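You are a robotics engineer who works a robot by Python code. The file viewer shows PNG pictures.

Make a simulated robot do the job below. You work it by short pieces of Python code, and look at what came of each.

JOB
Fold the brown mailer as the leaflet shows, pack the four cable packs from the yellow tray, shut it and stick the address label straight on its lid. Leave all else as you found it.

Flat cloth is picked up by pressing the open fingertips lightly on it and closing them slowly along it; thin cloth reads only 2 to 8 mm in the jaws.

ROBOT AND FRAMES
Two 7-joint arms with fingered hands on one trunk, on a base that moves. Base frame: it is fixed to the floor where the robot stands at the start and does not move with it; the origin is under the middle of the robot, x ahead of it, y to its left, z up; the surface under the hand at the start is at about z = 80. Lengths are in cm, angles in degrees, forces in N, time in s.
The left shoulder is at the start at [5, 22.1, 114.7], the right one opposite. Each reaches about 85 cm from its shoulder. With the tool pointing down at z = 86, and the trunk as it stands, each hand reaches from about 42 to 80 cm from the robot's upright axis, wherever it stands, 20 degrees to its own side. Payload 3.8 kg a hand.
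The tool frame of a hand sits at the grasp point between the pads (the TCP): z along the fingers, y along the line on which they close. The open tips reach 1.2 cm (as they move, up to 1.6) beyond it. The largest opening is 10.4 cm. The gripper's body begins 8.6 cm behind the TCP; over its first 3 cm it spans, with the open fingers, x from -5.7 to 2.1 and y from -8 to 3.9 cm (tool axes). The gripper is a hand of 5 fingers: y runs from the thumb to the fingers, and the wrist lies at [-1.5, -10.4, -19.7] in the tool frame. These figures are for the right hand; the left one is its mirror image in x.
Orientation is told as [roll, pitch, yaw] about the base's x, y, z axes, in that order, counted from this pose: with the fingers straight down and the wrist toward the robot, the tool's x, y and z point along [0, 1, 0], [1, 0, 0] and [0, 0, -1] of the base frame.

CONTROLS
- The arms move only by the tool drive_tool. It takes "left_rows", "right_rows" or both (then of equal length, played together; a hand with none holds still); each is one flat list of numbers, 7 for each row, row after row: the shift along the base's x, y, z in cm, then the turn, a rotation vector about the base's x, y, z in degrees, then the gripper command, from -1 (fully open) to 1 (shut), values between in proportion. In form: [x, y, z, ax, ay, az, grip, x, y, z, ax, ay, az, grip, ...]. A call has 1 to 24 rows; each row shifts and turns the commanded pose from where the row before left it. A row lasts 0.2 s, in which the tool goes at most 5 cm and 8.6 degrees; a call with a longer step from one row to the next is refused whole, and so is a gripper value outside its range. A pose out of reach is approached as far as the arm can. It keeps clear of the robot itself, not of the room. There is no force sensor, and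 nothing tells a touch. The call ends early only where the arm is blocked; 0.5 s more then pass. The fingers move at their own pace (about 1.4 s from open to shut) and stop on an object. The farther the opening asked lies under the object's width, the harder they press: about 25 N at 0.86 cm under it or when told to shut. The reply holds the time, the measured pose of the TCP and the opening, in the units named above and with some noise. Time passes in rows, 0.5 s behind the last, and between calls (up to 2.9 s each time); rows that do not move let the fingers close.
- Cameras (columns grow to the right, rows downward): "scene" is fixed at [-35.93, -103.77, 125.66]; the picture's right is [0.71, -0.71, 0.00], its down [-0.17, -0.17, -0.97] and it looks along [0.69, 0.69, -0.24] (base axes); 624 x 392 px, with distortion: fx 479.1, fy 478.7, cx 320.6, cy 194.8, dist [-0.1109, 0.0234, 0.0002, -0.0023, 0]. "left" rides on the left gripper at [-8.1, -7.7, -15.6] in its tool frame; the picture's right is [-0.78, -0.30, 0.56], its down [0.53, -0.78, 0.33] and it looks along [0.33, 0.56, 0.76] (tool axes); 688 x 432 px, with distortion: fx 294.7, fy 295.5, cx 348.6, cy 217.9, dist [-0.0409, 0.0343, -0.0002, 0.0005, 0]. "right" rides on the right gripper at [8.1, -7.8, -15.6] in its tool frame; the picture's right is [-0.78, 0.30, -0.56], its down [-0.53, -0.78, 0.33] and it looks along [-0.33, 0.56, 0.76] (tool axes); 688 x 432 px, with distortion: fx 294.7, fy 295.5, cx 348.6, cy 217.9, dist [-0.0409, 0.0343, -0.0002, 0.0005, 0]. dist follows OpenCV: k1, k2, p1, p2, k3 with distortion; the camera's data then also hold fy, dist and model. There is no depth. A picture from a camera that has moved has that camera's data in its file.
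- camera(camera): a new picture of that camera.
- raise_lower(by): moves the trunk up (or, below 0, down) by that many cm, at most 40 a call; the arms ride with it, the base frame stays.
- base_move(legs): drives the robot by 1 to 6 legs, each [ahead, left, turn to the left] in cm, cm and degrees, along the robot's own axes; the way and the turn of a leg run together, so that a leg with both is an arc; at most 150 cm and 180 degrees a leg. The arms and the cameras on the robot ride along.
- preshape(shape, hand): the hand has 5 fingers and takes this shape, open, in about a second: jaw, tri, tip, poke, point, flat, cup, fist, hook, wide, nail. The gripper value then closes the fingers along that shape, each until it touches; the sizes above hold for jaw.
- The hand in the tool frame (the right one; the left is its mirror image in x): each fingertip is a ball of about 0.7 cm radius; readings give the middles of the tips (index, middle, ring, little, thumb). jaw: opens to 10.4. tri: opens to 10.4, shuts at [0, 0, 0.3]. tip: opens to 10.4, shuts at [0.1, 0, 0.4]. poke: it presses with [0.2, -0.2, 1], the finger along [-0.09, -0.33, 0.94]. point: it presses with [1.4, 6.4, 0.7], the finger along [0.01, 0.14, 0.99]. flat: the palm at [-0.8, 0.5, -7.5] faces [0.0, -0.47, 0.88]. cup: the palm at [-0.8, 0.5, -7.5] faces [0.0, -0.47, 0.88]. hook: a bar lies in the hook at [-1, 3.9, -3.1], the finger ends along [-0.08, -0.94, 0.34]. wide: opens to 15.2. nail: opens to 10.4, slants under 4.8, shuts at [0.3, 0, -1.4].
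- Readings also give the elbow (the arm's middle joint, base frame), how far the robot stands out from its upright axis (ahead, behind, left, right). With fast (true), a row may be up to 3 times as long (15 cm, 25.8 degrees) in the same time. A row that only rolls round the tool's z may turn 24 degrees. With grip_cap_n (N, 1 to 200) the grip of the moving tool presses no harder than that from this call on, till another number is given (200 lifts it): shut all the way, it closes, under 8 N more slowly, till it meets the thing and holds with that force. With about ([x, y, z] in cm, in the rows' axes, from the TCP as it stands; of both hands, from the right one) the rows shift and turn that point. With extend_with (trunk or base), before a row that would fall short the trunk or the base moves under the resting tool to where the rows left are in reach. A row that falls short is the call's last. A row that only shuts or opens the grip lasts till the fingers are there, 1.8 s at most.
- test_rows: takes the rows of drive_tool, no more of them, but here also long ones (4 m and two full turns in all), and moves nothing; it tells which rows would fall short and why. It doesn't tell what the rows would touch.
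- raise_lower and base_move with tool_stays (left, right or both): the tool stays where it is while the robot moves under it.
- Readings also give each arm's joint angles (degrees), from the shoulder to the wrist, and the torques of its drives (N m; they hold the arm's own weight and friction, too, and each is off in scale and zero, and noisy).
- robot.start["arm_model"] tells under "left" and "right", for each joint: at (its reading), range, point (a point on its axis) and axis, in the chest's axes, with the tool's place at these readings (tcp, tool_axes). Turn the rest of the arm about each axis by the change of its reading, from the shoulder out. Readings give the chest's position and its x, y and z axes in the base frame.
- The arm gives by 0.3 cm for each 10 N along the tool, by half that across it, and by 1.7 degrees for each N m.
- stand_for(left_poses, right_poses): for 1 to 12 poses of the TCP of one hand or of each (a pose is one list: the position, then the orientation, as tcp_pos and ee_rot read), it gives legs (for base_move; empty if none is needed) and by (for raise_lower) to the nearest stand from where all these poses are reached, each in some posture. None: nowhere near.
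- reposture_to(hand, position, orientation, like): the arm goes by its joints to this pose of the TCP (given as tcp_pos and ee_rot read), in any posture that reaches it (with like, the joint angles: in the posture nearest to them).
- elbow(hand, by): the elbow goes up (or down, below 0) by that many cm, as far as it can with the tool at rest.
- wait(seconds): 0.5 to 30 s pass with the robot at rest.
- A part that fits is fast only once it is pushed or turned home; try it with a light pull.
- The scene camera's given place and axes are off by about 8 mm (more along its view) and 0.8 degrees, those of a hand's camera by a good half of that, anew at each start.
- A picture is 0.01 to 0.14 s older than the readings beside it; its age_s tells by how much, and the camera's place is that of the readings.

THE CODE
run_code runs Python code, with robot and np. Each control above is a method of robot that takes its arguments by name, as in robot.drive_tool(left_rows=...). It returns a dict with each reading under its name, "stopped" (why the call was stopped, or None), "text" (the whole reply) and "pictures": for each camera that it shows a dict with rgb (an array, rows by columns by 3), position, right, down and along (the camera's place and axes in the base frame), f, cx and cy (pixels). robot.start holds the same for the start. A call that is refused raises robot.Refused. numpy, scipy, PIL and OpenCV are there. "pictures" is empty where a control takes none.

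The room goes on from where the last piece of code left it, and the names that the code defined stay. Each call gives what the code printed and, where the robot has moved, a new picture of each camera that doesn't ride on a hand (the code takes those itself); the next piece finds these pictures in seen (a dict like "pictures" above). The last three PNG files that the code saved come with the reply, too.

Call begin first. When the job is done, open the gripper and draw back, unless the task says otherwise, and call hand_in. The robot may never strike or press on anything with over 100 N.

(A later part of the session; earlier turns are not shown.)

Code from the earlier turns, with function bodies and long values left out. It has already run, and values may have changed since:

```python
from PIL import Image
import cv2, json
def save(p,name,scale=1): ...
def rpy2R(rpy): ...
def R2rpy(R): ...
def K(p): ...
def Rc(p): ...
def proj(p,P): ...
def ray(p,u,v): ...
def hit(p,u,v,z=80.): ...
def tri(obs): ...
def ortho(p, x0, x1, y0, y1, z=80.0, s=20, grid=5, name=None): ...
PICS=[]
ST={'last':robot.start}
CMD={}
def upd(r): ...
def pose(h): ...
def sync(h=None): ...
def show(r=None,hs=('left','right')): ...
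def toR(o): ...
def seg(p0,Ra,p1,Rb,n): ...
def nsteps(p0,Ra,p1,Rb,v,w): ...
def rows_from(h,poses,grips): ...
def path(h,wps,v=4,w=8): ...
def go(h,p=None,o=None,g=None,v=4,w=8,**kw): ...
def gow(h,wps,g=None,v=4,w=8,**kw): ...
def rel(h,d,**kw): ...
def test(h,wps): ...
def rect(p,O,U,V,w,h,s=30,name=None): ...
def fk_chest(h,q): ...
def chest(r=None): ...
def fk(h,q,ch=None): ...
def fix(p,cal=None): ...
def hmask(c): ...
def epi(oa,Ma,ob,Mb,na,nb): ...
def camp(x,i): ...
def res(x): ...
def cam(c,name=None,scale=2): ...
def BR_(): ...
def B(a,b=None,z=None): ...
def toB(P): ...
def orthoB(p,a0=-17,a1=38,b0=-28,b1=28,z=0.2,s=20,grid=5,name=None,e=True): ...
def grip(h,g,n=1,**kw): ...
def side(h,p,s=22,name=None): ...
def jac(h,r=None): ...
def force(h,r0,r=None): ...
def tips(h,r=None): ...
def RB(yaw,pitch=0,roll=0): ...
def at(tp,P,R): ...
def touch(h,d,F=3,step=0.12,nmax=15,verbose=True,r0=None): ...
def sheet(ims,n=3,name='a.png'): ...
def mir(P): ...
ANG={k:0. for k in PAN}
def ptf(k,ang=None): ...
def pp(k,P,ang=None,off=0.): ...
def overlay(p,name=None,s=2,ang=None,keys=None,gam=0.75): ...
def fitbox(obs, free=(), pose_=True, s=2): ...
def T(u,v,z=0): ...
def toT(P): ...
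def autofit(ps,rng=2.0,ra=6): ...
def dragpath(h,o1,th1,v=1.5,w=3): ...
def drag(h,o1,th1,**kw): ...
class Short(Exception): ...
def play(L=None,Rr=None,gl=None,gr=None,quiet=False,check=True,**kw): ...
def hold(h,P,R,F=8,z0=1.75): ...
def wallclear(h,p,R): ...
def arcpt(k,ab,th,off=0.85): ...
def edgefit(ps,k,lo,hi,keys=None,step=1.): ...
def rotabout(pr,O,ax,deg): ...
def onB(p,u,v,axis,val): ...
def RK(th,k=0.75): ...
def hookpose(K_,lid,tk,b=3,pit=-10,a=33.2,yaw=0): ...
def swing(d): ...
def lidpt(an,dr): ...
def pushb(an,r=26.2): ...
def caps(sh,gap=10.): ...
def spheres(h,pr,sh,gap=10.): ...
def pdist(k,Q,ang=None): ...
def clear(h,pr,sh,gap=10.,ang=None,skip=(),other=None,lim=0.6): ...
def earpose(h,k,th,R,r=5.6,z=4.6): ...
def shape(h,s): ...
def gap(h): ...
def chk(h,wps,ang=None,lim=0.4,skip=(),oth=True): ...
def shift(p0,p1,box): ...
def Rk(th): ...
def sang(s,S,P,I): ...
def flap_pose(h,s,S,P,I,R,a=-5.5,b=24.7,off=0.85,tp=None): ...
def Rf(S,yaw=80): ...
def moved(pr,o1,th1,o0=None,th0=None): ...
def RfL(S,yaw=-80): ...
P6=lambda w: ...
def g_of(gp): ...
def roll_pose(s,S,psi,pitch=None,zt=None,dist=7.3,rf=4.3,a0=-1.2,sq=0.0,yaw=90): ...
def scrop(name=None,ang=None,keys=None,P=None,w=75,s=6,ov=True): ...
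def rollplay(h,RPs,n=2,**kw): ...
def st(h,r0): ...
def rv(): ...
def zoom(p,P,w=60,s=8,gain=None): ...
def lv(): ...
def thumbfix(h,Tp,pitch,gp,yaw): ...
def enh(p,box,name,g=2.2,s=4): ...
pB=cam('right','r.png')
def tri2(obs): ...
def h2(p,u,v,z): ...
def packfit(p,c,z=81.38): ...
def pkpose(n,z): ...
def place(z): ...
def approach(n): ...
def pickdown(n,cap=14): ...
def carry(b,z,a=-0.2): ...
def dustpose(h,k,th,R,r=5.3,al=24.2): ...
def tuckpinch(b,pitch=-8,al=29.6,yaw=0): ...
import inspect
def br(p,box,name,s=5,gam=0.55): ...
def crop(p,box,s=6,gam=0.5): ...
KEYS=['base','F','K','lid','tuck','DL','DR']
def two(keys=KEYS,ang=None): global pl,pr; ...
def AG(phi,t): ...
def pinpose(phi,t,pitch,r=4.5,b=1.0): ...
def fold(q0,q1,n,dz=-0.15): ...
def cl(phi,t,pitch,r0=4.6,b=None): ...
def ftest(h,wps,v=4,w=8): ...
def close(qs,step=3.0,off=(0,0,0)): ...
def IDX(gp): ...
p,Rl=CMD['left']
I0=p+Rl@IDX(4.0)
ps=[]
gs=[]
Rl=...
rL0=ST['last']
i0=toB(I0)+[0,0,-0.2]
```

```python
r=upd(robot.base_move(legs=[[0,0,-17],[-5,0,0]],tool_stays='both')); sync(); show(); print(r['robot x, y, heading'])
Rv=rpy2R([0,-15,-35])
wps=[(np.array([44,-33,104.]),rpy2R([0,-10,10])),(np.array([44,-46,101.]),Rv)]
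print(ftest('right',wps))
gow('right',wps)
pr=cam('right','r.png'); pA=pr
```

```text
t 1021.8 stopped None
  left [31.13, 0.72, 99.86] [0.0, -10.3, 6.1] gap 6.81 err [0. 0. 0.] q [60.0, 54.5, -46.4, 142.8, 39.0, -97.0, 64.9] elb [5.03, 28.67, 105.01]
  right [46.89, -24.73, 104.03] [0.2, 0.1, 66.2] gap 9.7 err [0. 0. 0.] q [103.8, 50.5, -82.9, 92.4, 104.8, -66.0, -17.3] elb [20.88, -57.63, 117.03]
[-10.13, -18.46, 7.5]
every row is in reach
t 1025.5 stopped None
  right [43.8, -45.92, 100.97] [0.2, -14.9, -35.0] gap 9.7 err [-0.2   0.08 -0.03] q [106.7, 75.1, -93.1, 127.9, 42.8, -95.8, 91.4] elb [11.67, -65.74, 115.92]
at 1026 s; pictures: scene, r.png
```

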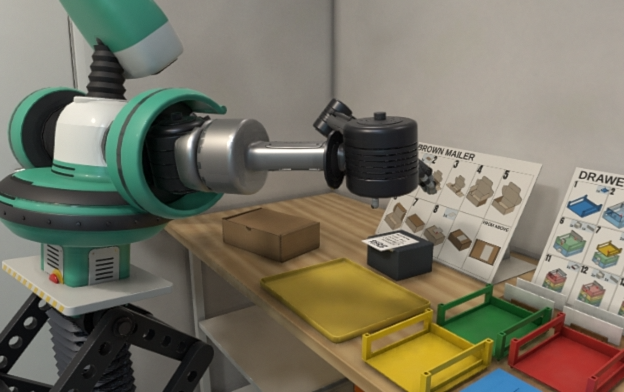

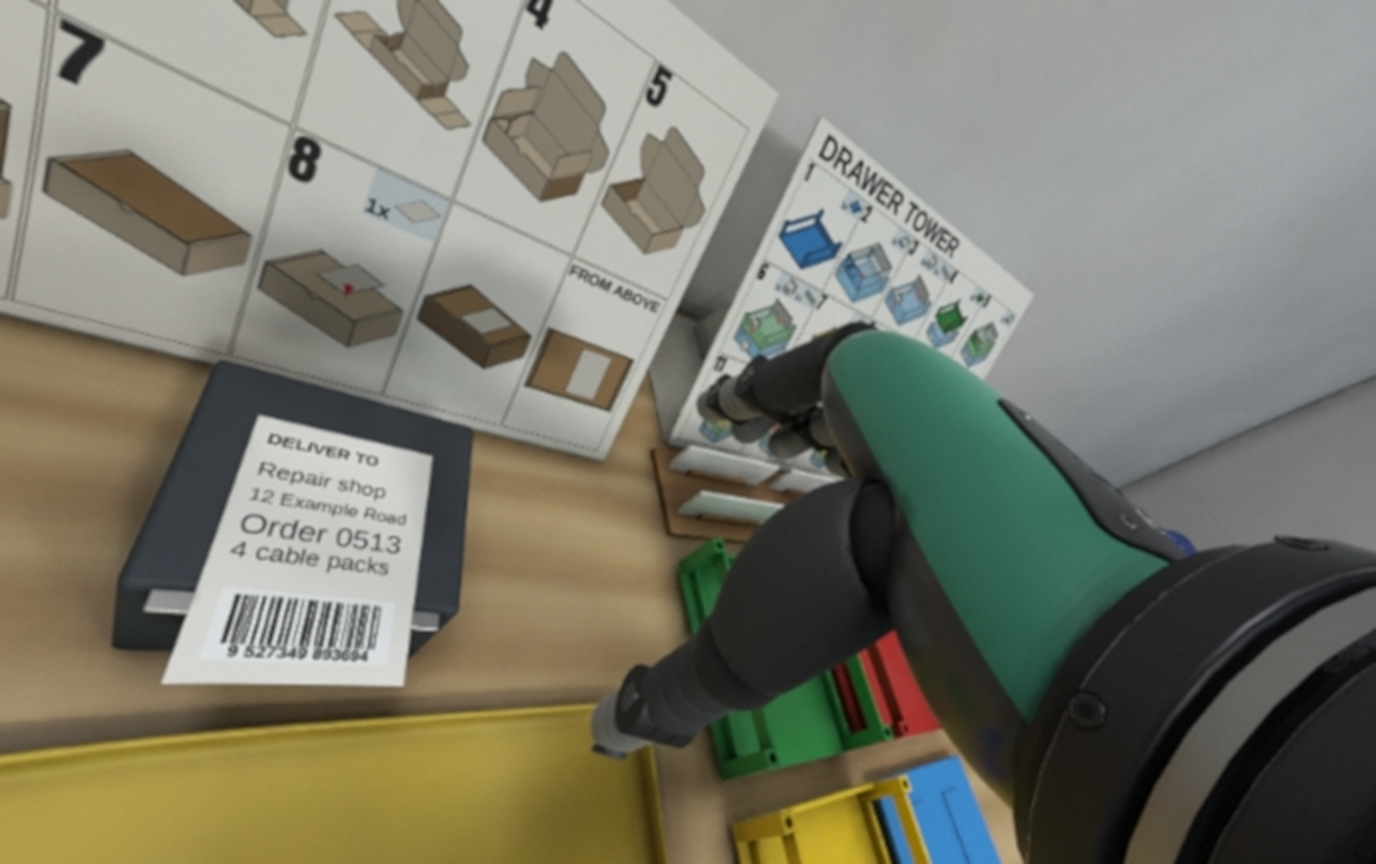

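```python
def und(p,pts2x):
    return np.array([ (lambda d:[d@np.array(p['right'])/(d@np.array(p['along'])),d@np.array(p['down'])/(d@np.array(p['along']))])(h2(p,u,v,50.)-np.array(p['position'])) for u,v in pts2x])
src=np.float32([(548,329),(633,360),(611,410),(526,381)])/2; dst=np.float32([(100,100),(100+22.8*30,100),(100+22.8*30,100+14.8*30),(100,100+14.8*30)])
H=cv2.getPerspectiveTransform(src,dst)
im=cv2.warpPerspective(pr['rgb'],H,(880,640),flags=cv2.INTER_CUBIC); Image.fromarray(im).save('a.png')
br(pr,(240,130,680,460),'b.png',5,0.8)
pB=[p for p in PICS if p['cam']=='right' and abs(p['rd']['time']-986)<1.5][0]
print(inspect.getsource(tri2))
cA=[(162,684),(402,686),(433,456),(259,415)]
cB=[(538,650),(484,804),(675,846),(702,701)]
for a,b in zip(cA,cB):
    print(h2(pA,*a,87.5).round(2),h2(pB,*b,87.5).round(2))
```

```text
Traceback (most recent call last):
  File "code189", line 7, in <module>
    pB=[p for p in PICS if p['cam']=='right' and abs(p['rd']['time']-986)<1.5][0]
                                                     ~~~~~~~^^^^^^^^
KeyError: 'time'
at 1026 s; pictures: a.png, b.png
```

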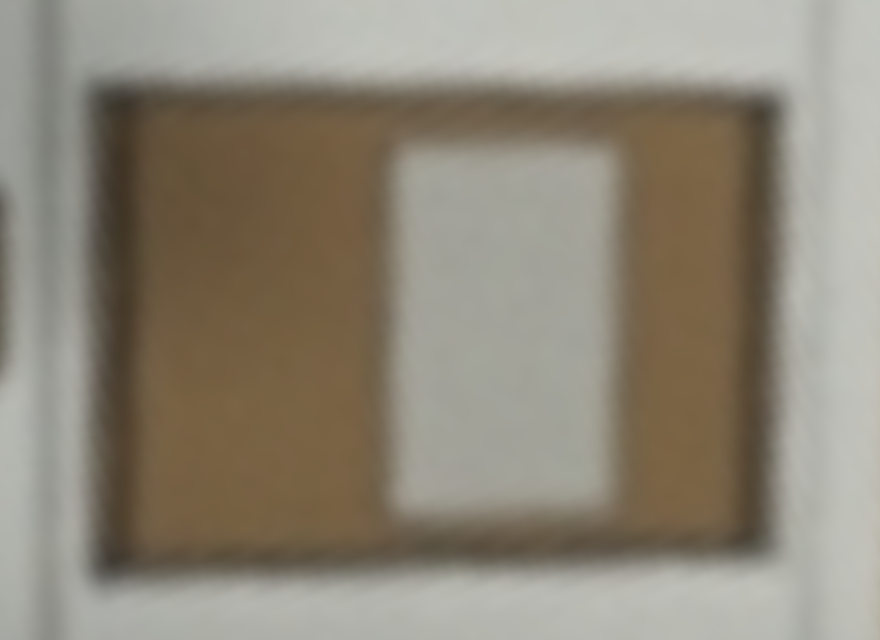

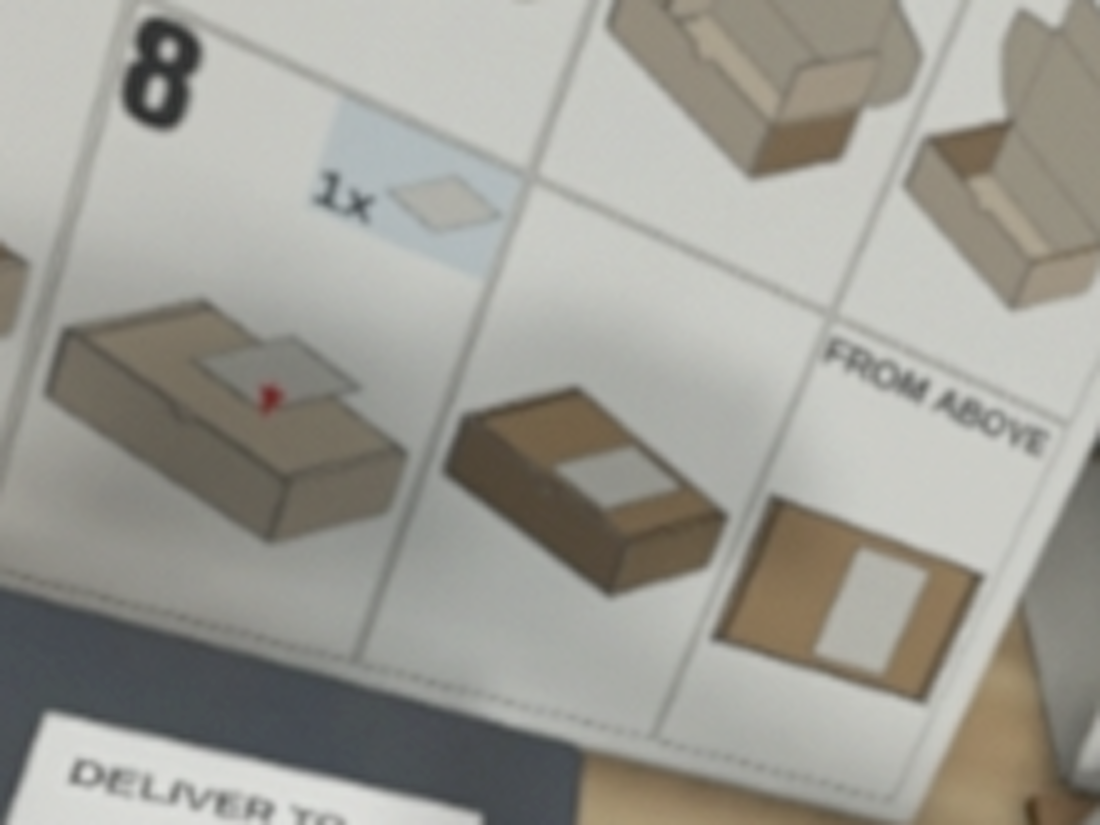

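```python
pB=[p for p in PICS if p['cam']=='right' and abs(p.get('rd',{}).get('time',0)-986)<1.5][0]
cA=[(162,684),(402,686),(433,456),(259,415)]
cB=[(538,650),(484,804),(675,846),(702,701)]
for a,b in zip(cA,cB):
    print(h2(pA,*a,87.5).round(2),h2(pB,*b,87.5).round(2))
for q in [(118,578),(458,608),(473,428),(217,363)]: print('disp',h2(pA,*q,87.4).round(2))
for q in [(0,762),(300,733),(590,707),(655,760),(663,860)]: print('tray',h2(pA,*q,82.2).round(2))
```

```text
[ 45.51 -33.7   87.5 ] [ 45.69 -33.74  87.5 ]
[ 43.71 -41.01  87.5 ] [ 43.81 -41.02  87.5 ]
[ 54.78 -43.83  87.5 ] [ 54.97 -43.82  87.5 ]
[ 56.62 -36.44  87.5 ] [ 56.78 -36.23  87.5 ]
disp [ 49.45 -32.44  87.4 ]
disp [ 46.65 -43.85  87.4 ]
disp [ 56.78 -46.36  87.4 ]
disp [ 59.35 -34.96  87.4 ]
tray [ 45.38 -30.33  82.2 ]
tray [ 43.72 -38.39  82.2 ]
tray [ 41.26 -52.6   82.2 ]
tray [ 37.34 -56.01  82.2 ]
tray [ 32.59 -54.72  82.2 ]
at 1026 s; pictures: none, as the robot has not moved
```

```python
C=np.array([tri2([(pA,*a),(pB,*b)])[0] for a,b in zip(cA,cB)]); print(C)
ax=((C[3]+C[2])-(C[0]+C[1]))/2; print(np.linalg.norm(ax),np.degrees(np.arctan2(ax[1],ax[0])), np.linalg.norm(C[0]-C[1]))
LN=(C[0]+C[1])/2; LN[2]=87.5; LTH=-14.0; LU=np.array([np.cos(np.radians(LTH)),np.sin(np.radians(LTH)),0]); LV=np.array([-LU[1],LU[0],0])
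for q in [(118,578),(458,608)]: print('edge',(h2(pA,*q,87.4)-LN)@LU)
scrop('s.png',P=LN+LU*4,w=45,s=10,ov=False)
```

```text
[[ 45.45 -33.73  87.99]
 [ 43.71 -40.97  87.7 ]
 [ 54.7  -43.74  87.78]
 [ 55.67 -36.23  89.02]]
10.941538968536378 -13.953583983195083 7.451798440645052
edge 3.541584172386306
edge 3.5783447663683647
at 1028 s; pictures: s.png
```

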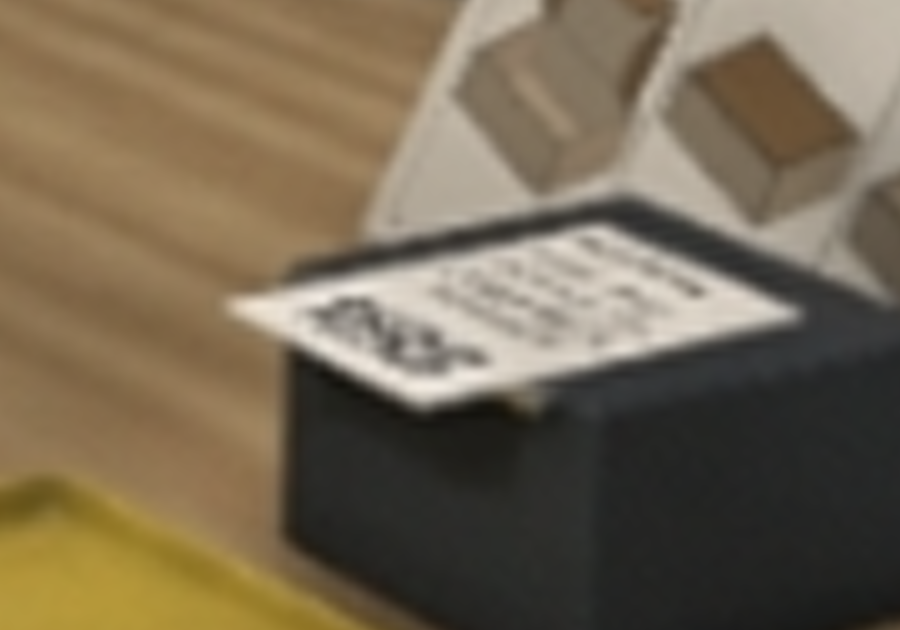

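```python
def RL(pitch): return rpy2R([0,pitch,LTH])
PIN=np.array([0,0,0.35])
def lp(s,dz,pitch): R=RL(pitch); return at(PIN,LN+LU*s+np.array([0,0,dz]),R),R
wps=[lp(-4,9,-35),lp(-4,2,-52),lp(-2,0,-56),lp(1.4,0,-60),lp(0,3,-60),lp(-1,9,-60)]
print(ftest('right',wps))
for w in wps:
    N,W,r=spheres('right',w,'tri',2.5); print(w[0].round(1),{n:round(float((W[N==n,2]-r[N==n]).min()),1) for n in set(N)})
R=RB(0,-62); wb=(at(PIN,B(-4.3,-2.3,9.2),R),R)
print(ftest('right',[wps[-1],(wb[0]+np.array([0,0,6.]),R),wb]))
print(robot.stand_for(right_poses=[list(w[0])+list(R2rpy(w[1])) for w in (wps[1],wps[3],wps[5],wb)])['text'])
```

```text
every row is in reach
[ 40.5 -36.3  96.8] {np.str_('wrist'): 101.0, np.str_('j6'): 102.0, np.str_('cam'): 102.6, np.str_('palm'): 101.9, np.str_('curl'): 98.9, np.str_('idx'): 96.8, np.str_('thumb'): 94.6, np.str_('rod'): 104.3, np.str_('fing'): 96.8}
[ 40.4 -36.3  89.7] {np.str_('wrist'): 89.5, np.str_('j6'): 88.6, np.str_('cam'): 90.3, np.str_('palm'): 91.2, np.str_('curl'): 91.2, np.str_('idx'): 90.2, np.str_('thumb'): 87.2, np.str_('rod'): 92.3, np.str_('fing'): 90.2}
[ 42.4 -36.8  87.7] {np.str_('wrist'): 86.4, np.str_('j6'): 85.1, np.str_('cam'): 87.0, np.str_('palm'): 88.3, np.str_('curl'): 89.0, np.str_('idx'): 88.3, np.str_('thumb'): 85.1, np.str_('rod'): 89.0, np.str_('fing'): 88.3}
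[ 45.6 -37.6  87.7] {np.str_('wrist'): 84.9, np.str_('j6'): 83.5, np.str_('cam'): 85.7, np.str_('palm'): 87.3, np.str_('curl'): 88.7, np.str_('idx'): 88.4, np.str_('thumb'): 85.0, np.str_('rod'): 87.7, np.str_('fing'): 88.4}
[ 44.3 -37.3  90.7] {np.str_('wrist'): 87.9, np.str_('j6'): 86.5, np.str_('cam'): 88.7, np.str_('palm'): 90.3, np.str_('curl'): 91.7, np.str_('idx'): 91.4, np.str_('thumb'): 88.0, np.str_('rod'): 90.7, np.str_('fing'): 91.4}
[ 43.3 -37.   96.7] {np.str_('wrist'): 93.9, np.str_('j6'): 92.5, np.str_('cam'): 94.7, np.str_('palm'): 96.3, np.str_('curl'): 97.7, np.str_('idx'): 97.4, np.str_('thumb'): 94.0, np.str_('rod'): 96.7, np.str_('fing'): 97.4}
every row is in reach
legs: []
by: 0.0
at 1030 s; pictures: scene
```

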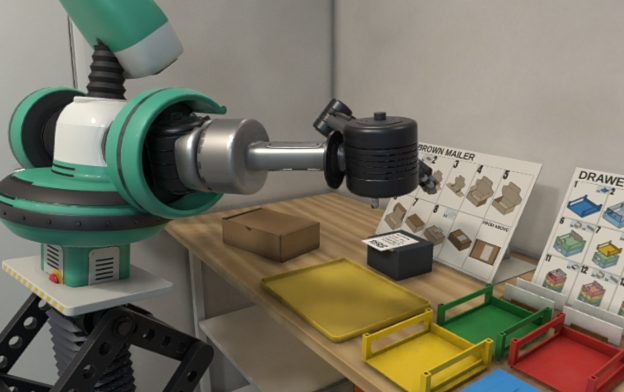

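```python
shape('right','tri'); grip('right',g_of(3.0))
gow('right',[wps[0],lp(-4,3,-50)],v=3,w=6)
pr=cam('right','r.png'); pC=pr; scrop('s.png',P=LN+LU*(-8),w=90,s=6,ov=False)
```

```text
grip right 0.41463414634146334 gap 3.02 [[0.86, 2.13, 0.44], [-0.91, 2.11, 0.33], [-2.51, -0.73, -5.61], [-3.55, -0.77, -6.24], [0.02, -1.97, 0.32]]
t 1037.5 stopped None
  right [40.52, -36.19, 90.67] [-0.1, -50.1, -14.2] gap 3.14 err [ 0.08  0.13 -0.05] q [84.6, 61.7, -118.7, 134.9, -27.3, -101.6, 113.5] elb [16.2, -61.92, 109.55]
at 1037 s; pictures: scene, r.png, s.png
```

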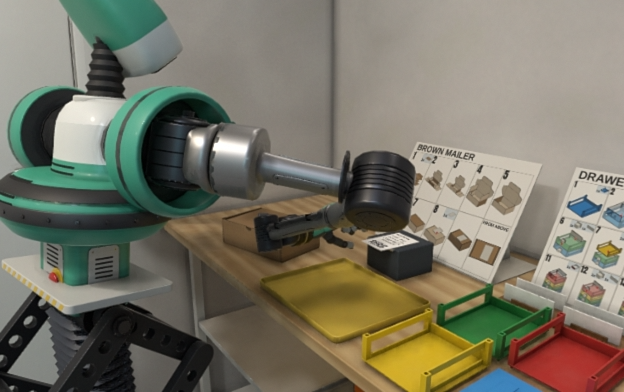

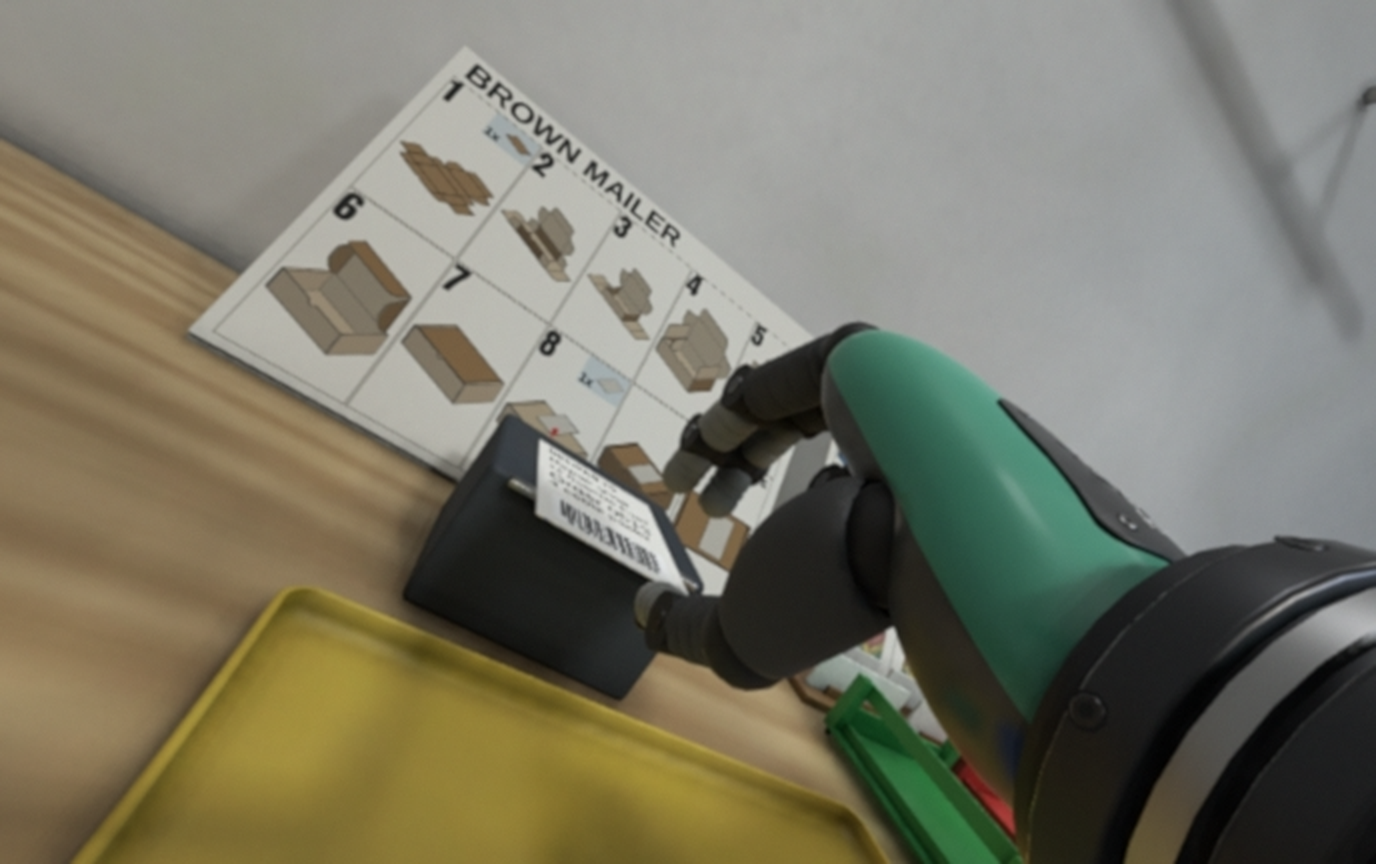

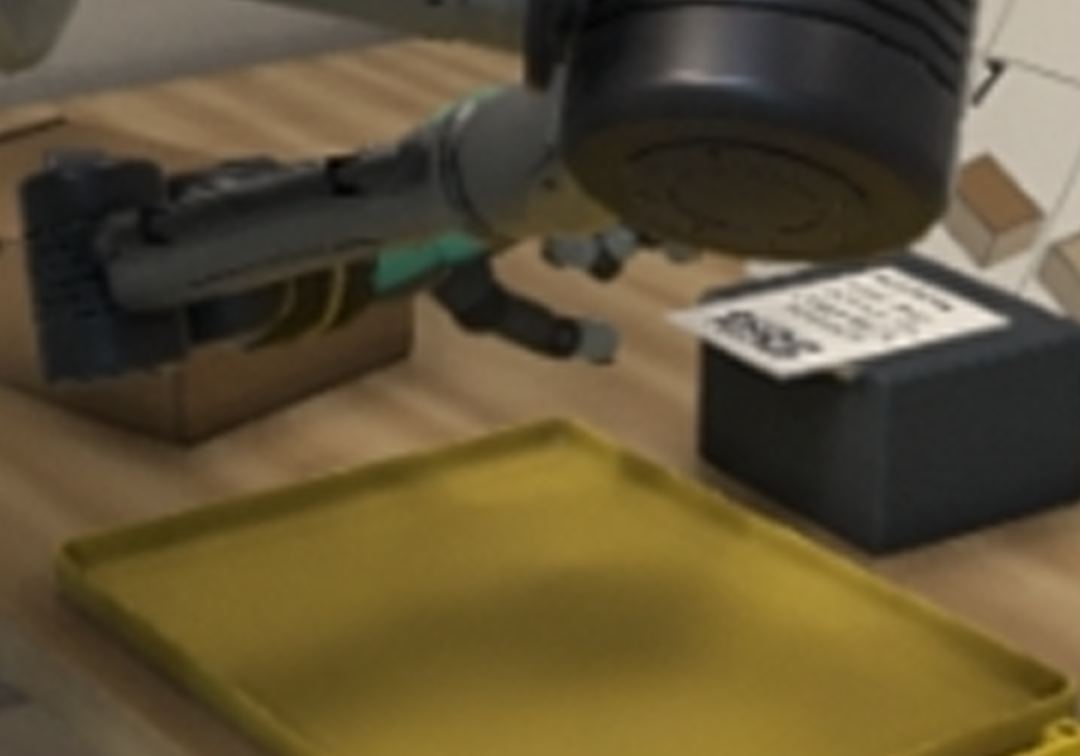

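```python
br(pr,(480,400,740,640),'r.png',8,0.8)
print(tri2([(pA,*cA[0]),(pC,535,515)]),tri2([(pA,*cA[3]),(pC,540,440)]),tri2([(pA,*cA[2]),(pC,647,503)]),tri2([(pB,*cB[0]),(pC,535,515)]))
print(ftest('right',[lp(-3,0,-56),lp(1.4,0,-60),lp(0,3,-60),lp(-1,9,-60)]))
```

```text
(array([ 45.52, -33.72,  87.45]), [0.02, 0.02]) (array([ 56.61, -36.48,  87.48]), [0.05, 0.05]) (array([ 54.73, -43.71,  87.65]), [0.07, 0.07]) (array([ 45.7 , -33.77,  87.4 ]), [0.05, 0.05])
every row is in reach
at 1037 s; pictures: scene, r.png
```

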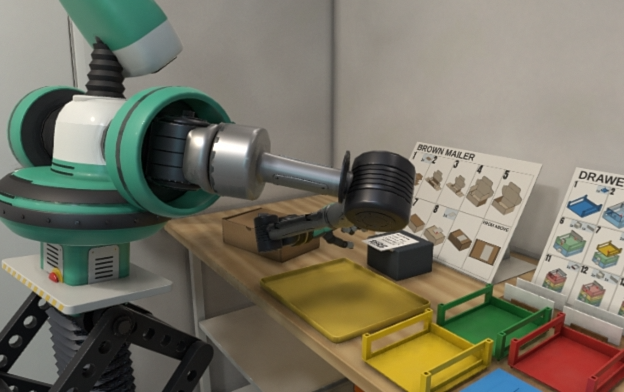

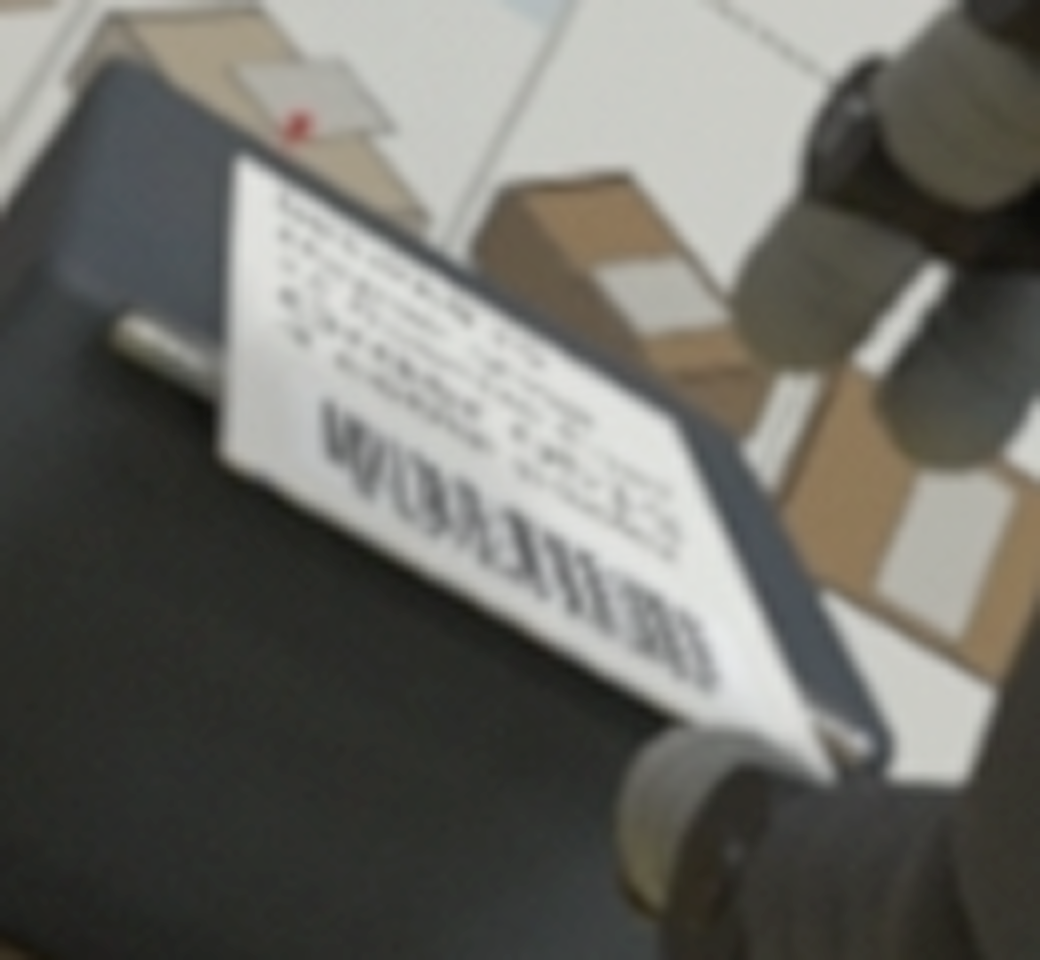

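```python
gow('right',[lp(-3,0,-56),lp(1.4,0.05,-60)],v=1,w=3)
t=tips('right'); print(np.c_[(t-LN)@LU,(t-LN)@LV,t[:,2]].round(2))
pr=cam('right'); br(pr,(480,360,900,760),'r.png',5,0.8); scrop('s.png',P=LN+LU*(-8),w=90,s=6,ov=False)
```

```text
t 1039.7 stopped None
  right [45.55, -37.48, 87.85] [0.3, -59.9, -14.4] gap 3.14 err [-0.09  0.14  0.12] q [77.0, 56.5, -116.3, 118.2, -38.0, -98.7, 120.1] elb [17.05, -59.8, 106.96]
[[ 2.460e+00  8.800e-01  8.953e+01]
 [ 2.460e+00 -7.900e-01  8.955e+01]
 [-4.150e+00 -2.400e+00  9.000e+01]
 [-4.800e+00 -3.630e+00  9.021e+01]
 [ 3.000e-02  1.300e-01  8.574e+01]]
at 1040 s; pictures: scene, r.png, s.png
```

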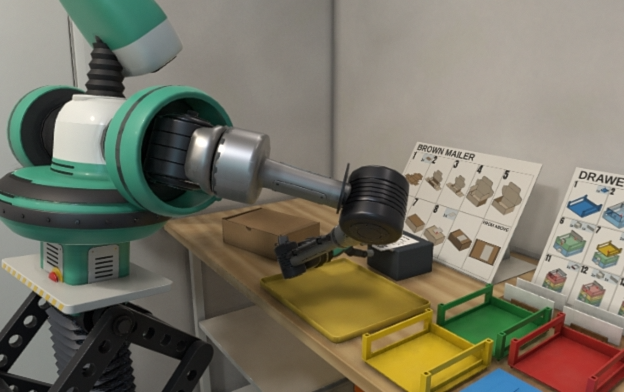

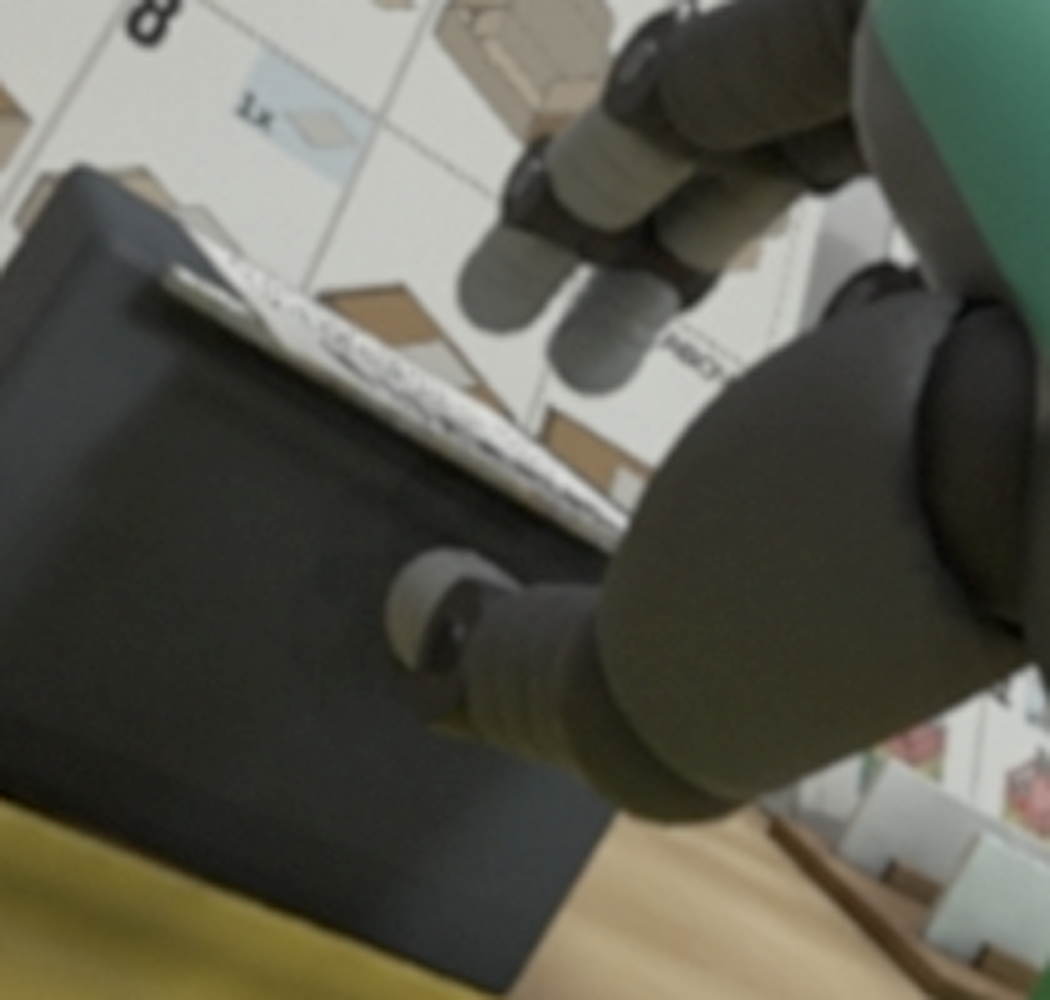

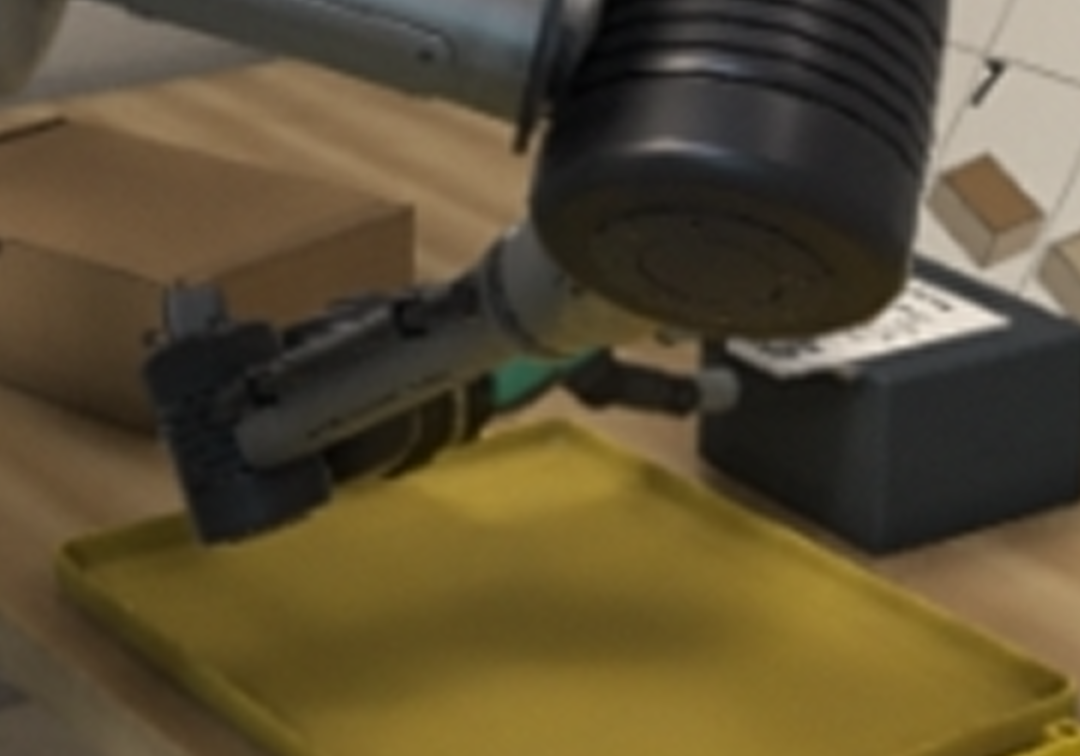

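```python
go('right',*lp(1.7,-0.05,-60),v=0.5,quiet=True); rR0=ST['last']
grip('right',g_of(1.0),grip_cap_n=10)
grip('right',1.0,grip_cap_n=10)
t=tips('right'); print(np.c_[(t-LN)@LU,(t-LN)@LV,t[:,2]].round(2).tolist(), force('right',rR0).round(1))
pr=cam('right'); br(pr,(480,360,900,760),'r.png',5,0.8); scrop('s.png',P=LN+LU*(-8),w=90,s=6,ov=False)
```

```text
grip right 0.8048780487804877 gap 0.92 [[0.91, 1.12, 0.38], [-0.87, 1.17, 0.4], [-2.52, -0.7, -5.51], [-3.62, -0.83, -6.19], [0.0, -1.42, 0.31]]
grip right 1.0 gap 0.0 [[0.91, 0.7, 0.38], [-0.85, 0.78, 0.33], [-2.51, -0.69, -5.76], [-3.7, -0.78, -6.3], [0.0, -0.68, 0.41]]
[[2.01, 0.94, 88.23], [1.99, -0.82, 88.32], [-4.02, -2.46, 90.09], [-4.54, -3.65, 90.28], [1.34, 0.03, 87.02]] [0.1 0.2 1.8]
at 1043 s; pictures: scene, r.png, s.png
```

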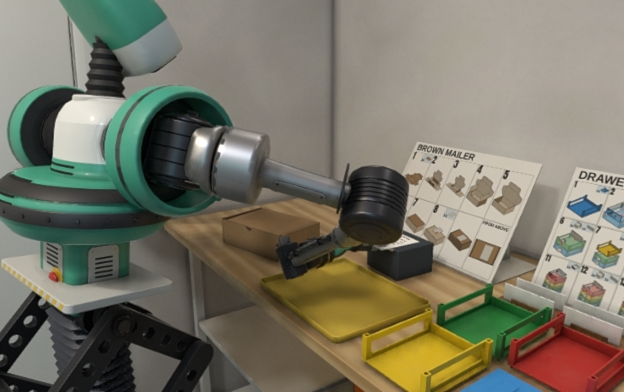

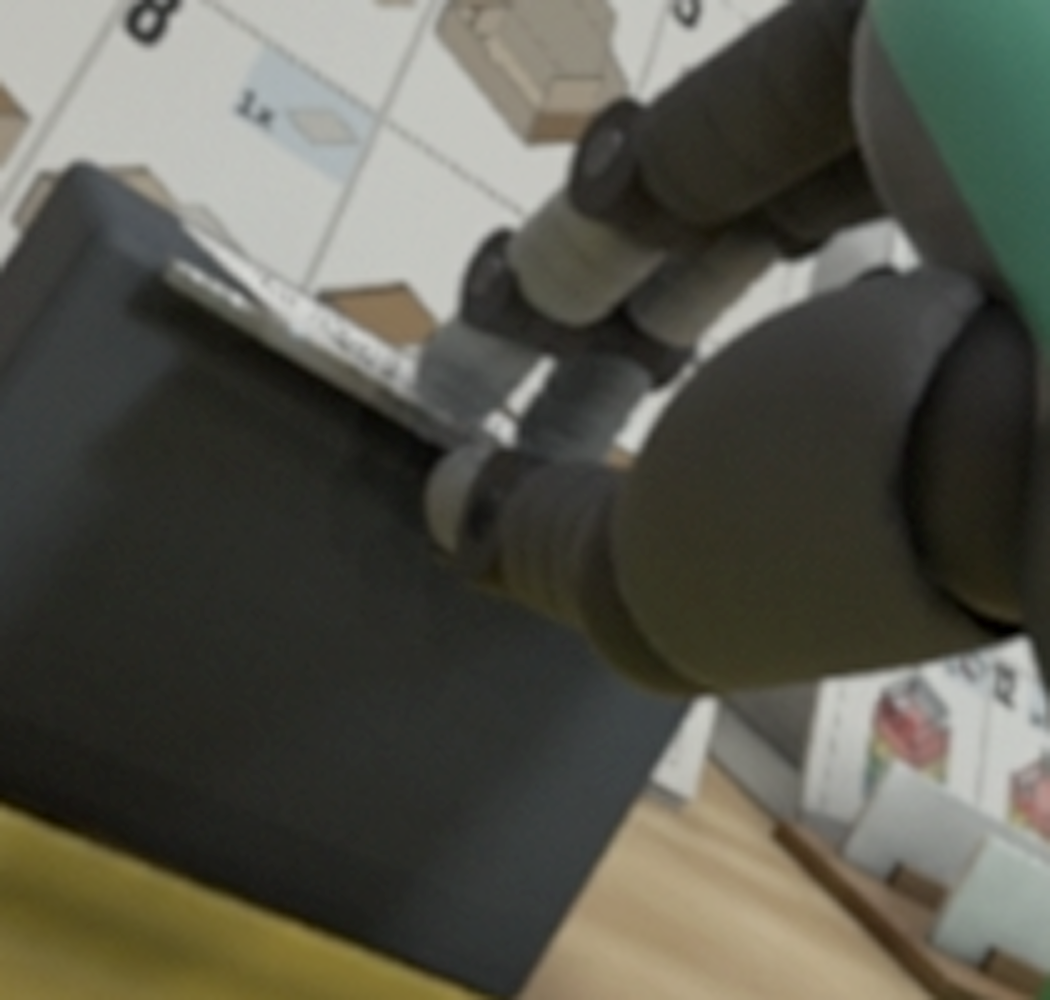

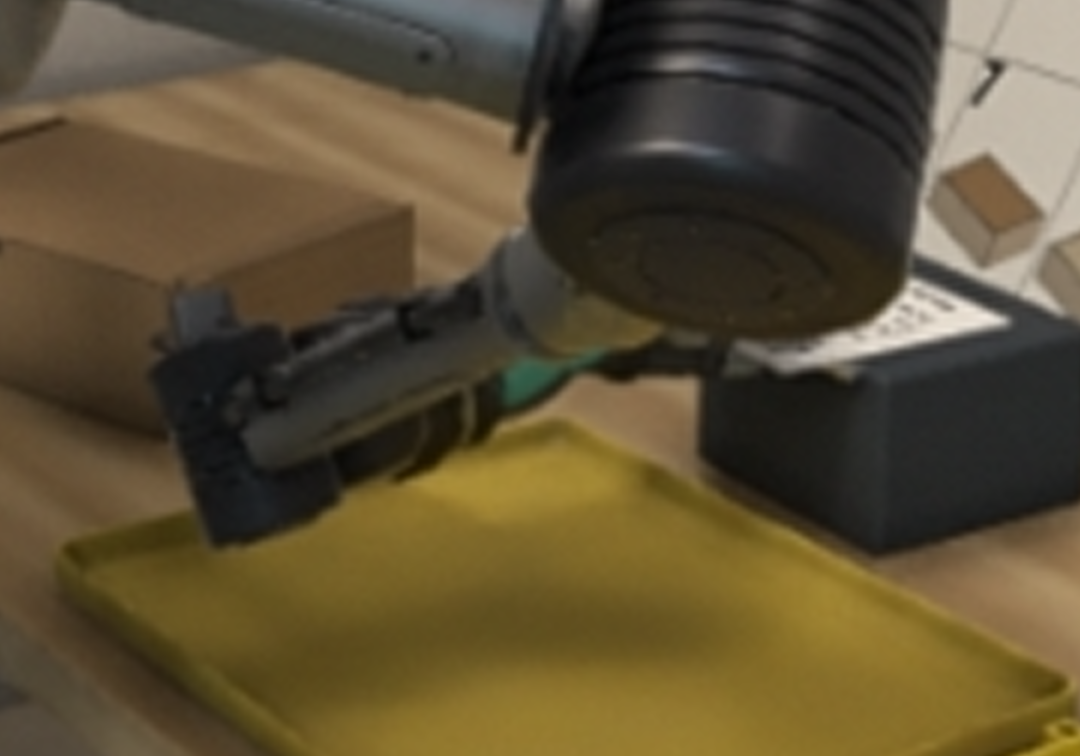

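```python
for s,dz in [(1.4,0.5),(1.0,1.2),(0.4,2.2)]:
    go('right',*lp(s,dz,-60),v=0.3,quiet=True); print(force('right',rR0).round(1),gap('right'))
pr=cam('right'); br(pr,(400,360,900,820),'r.png',4,0.8); scrop('s.png',P=LN+LU*(-2),w=70,s=7,ov=False)
```

```text
[1.9 0.1 2.4] 0.0
[ 0.4 -0.   1.8] 0.0
[ 2.7  0.2 -0.1] 0.0
at 1046 s; pictures: scene, r.png, s.png
```

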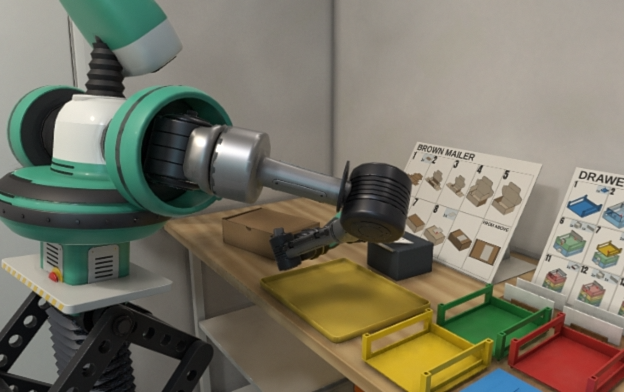

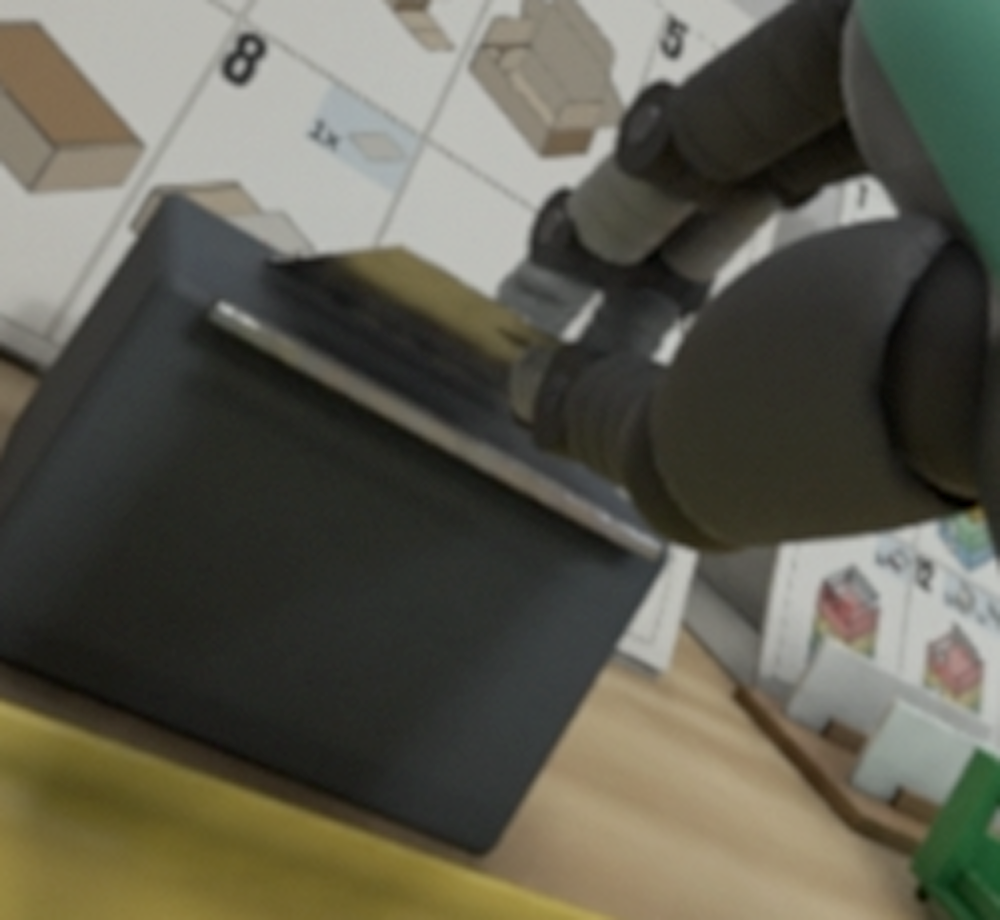

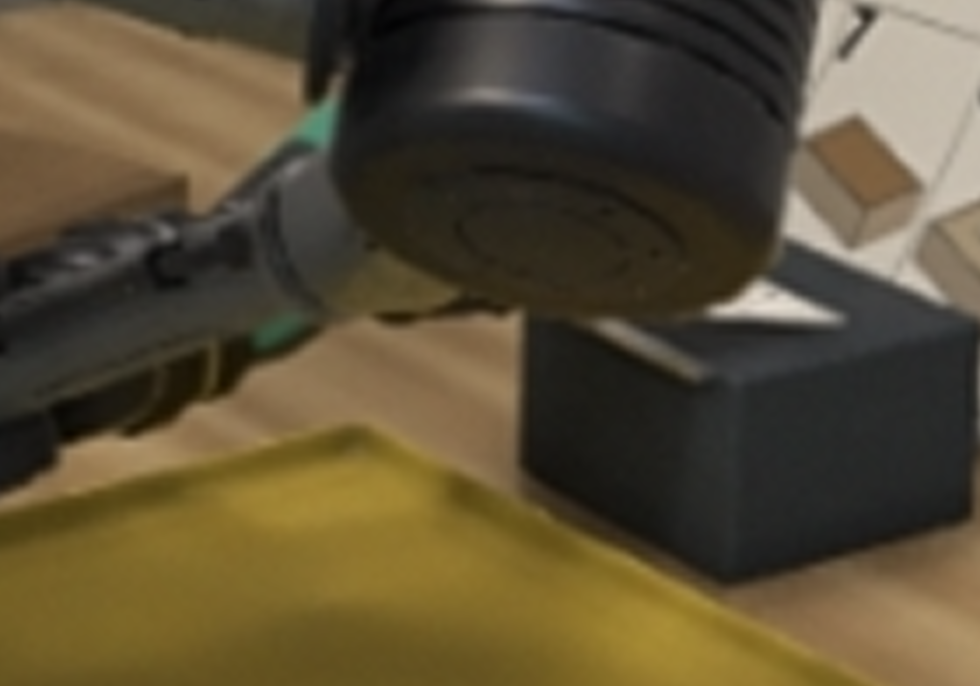

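```python
gow('right',[lp(0,7,-62),lp(-1,12,-70)],v=1.2,w=3,quiet=True); print(gap('right'))
pr=cam('right','r0.png')
R=RB(0,-72); w=(at(PIN,B(-4.5,-12,16),R),R)
print(ftest('right',[w])); chk('right',[w],lim=2)
pl=cam('left','l.png')
```

```text
0.0
every row is in reach
  clear right {}
at 1049 s; pictures: scene, r0.png, l.png
```

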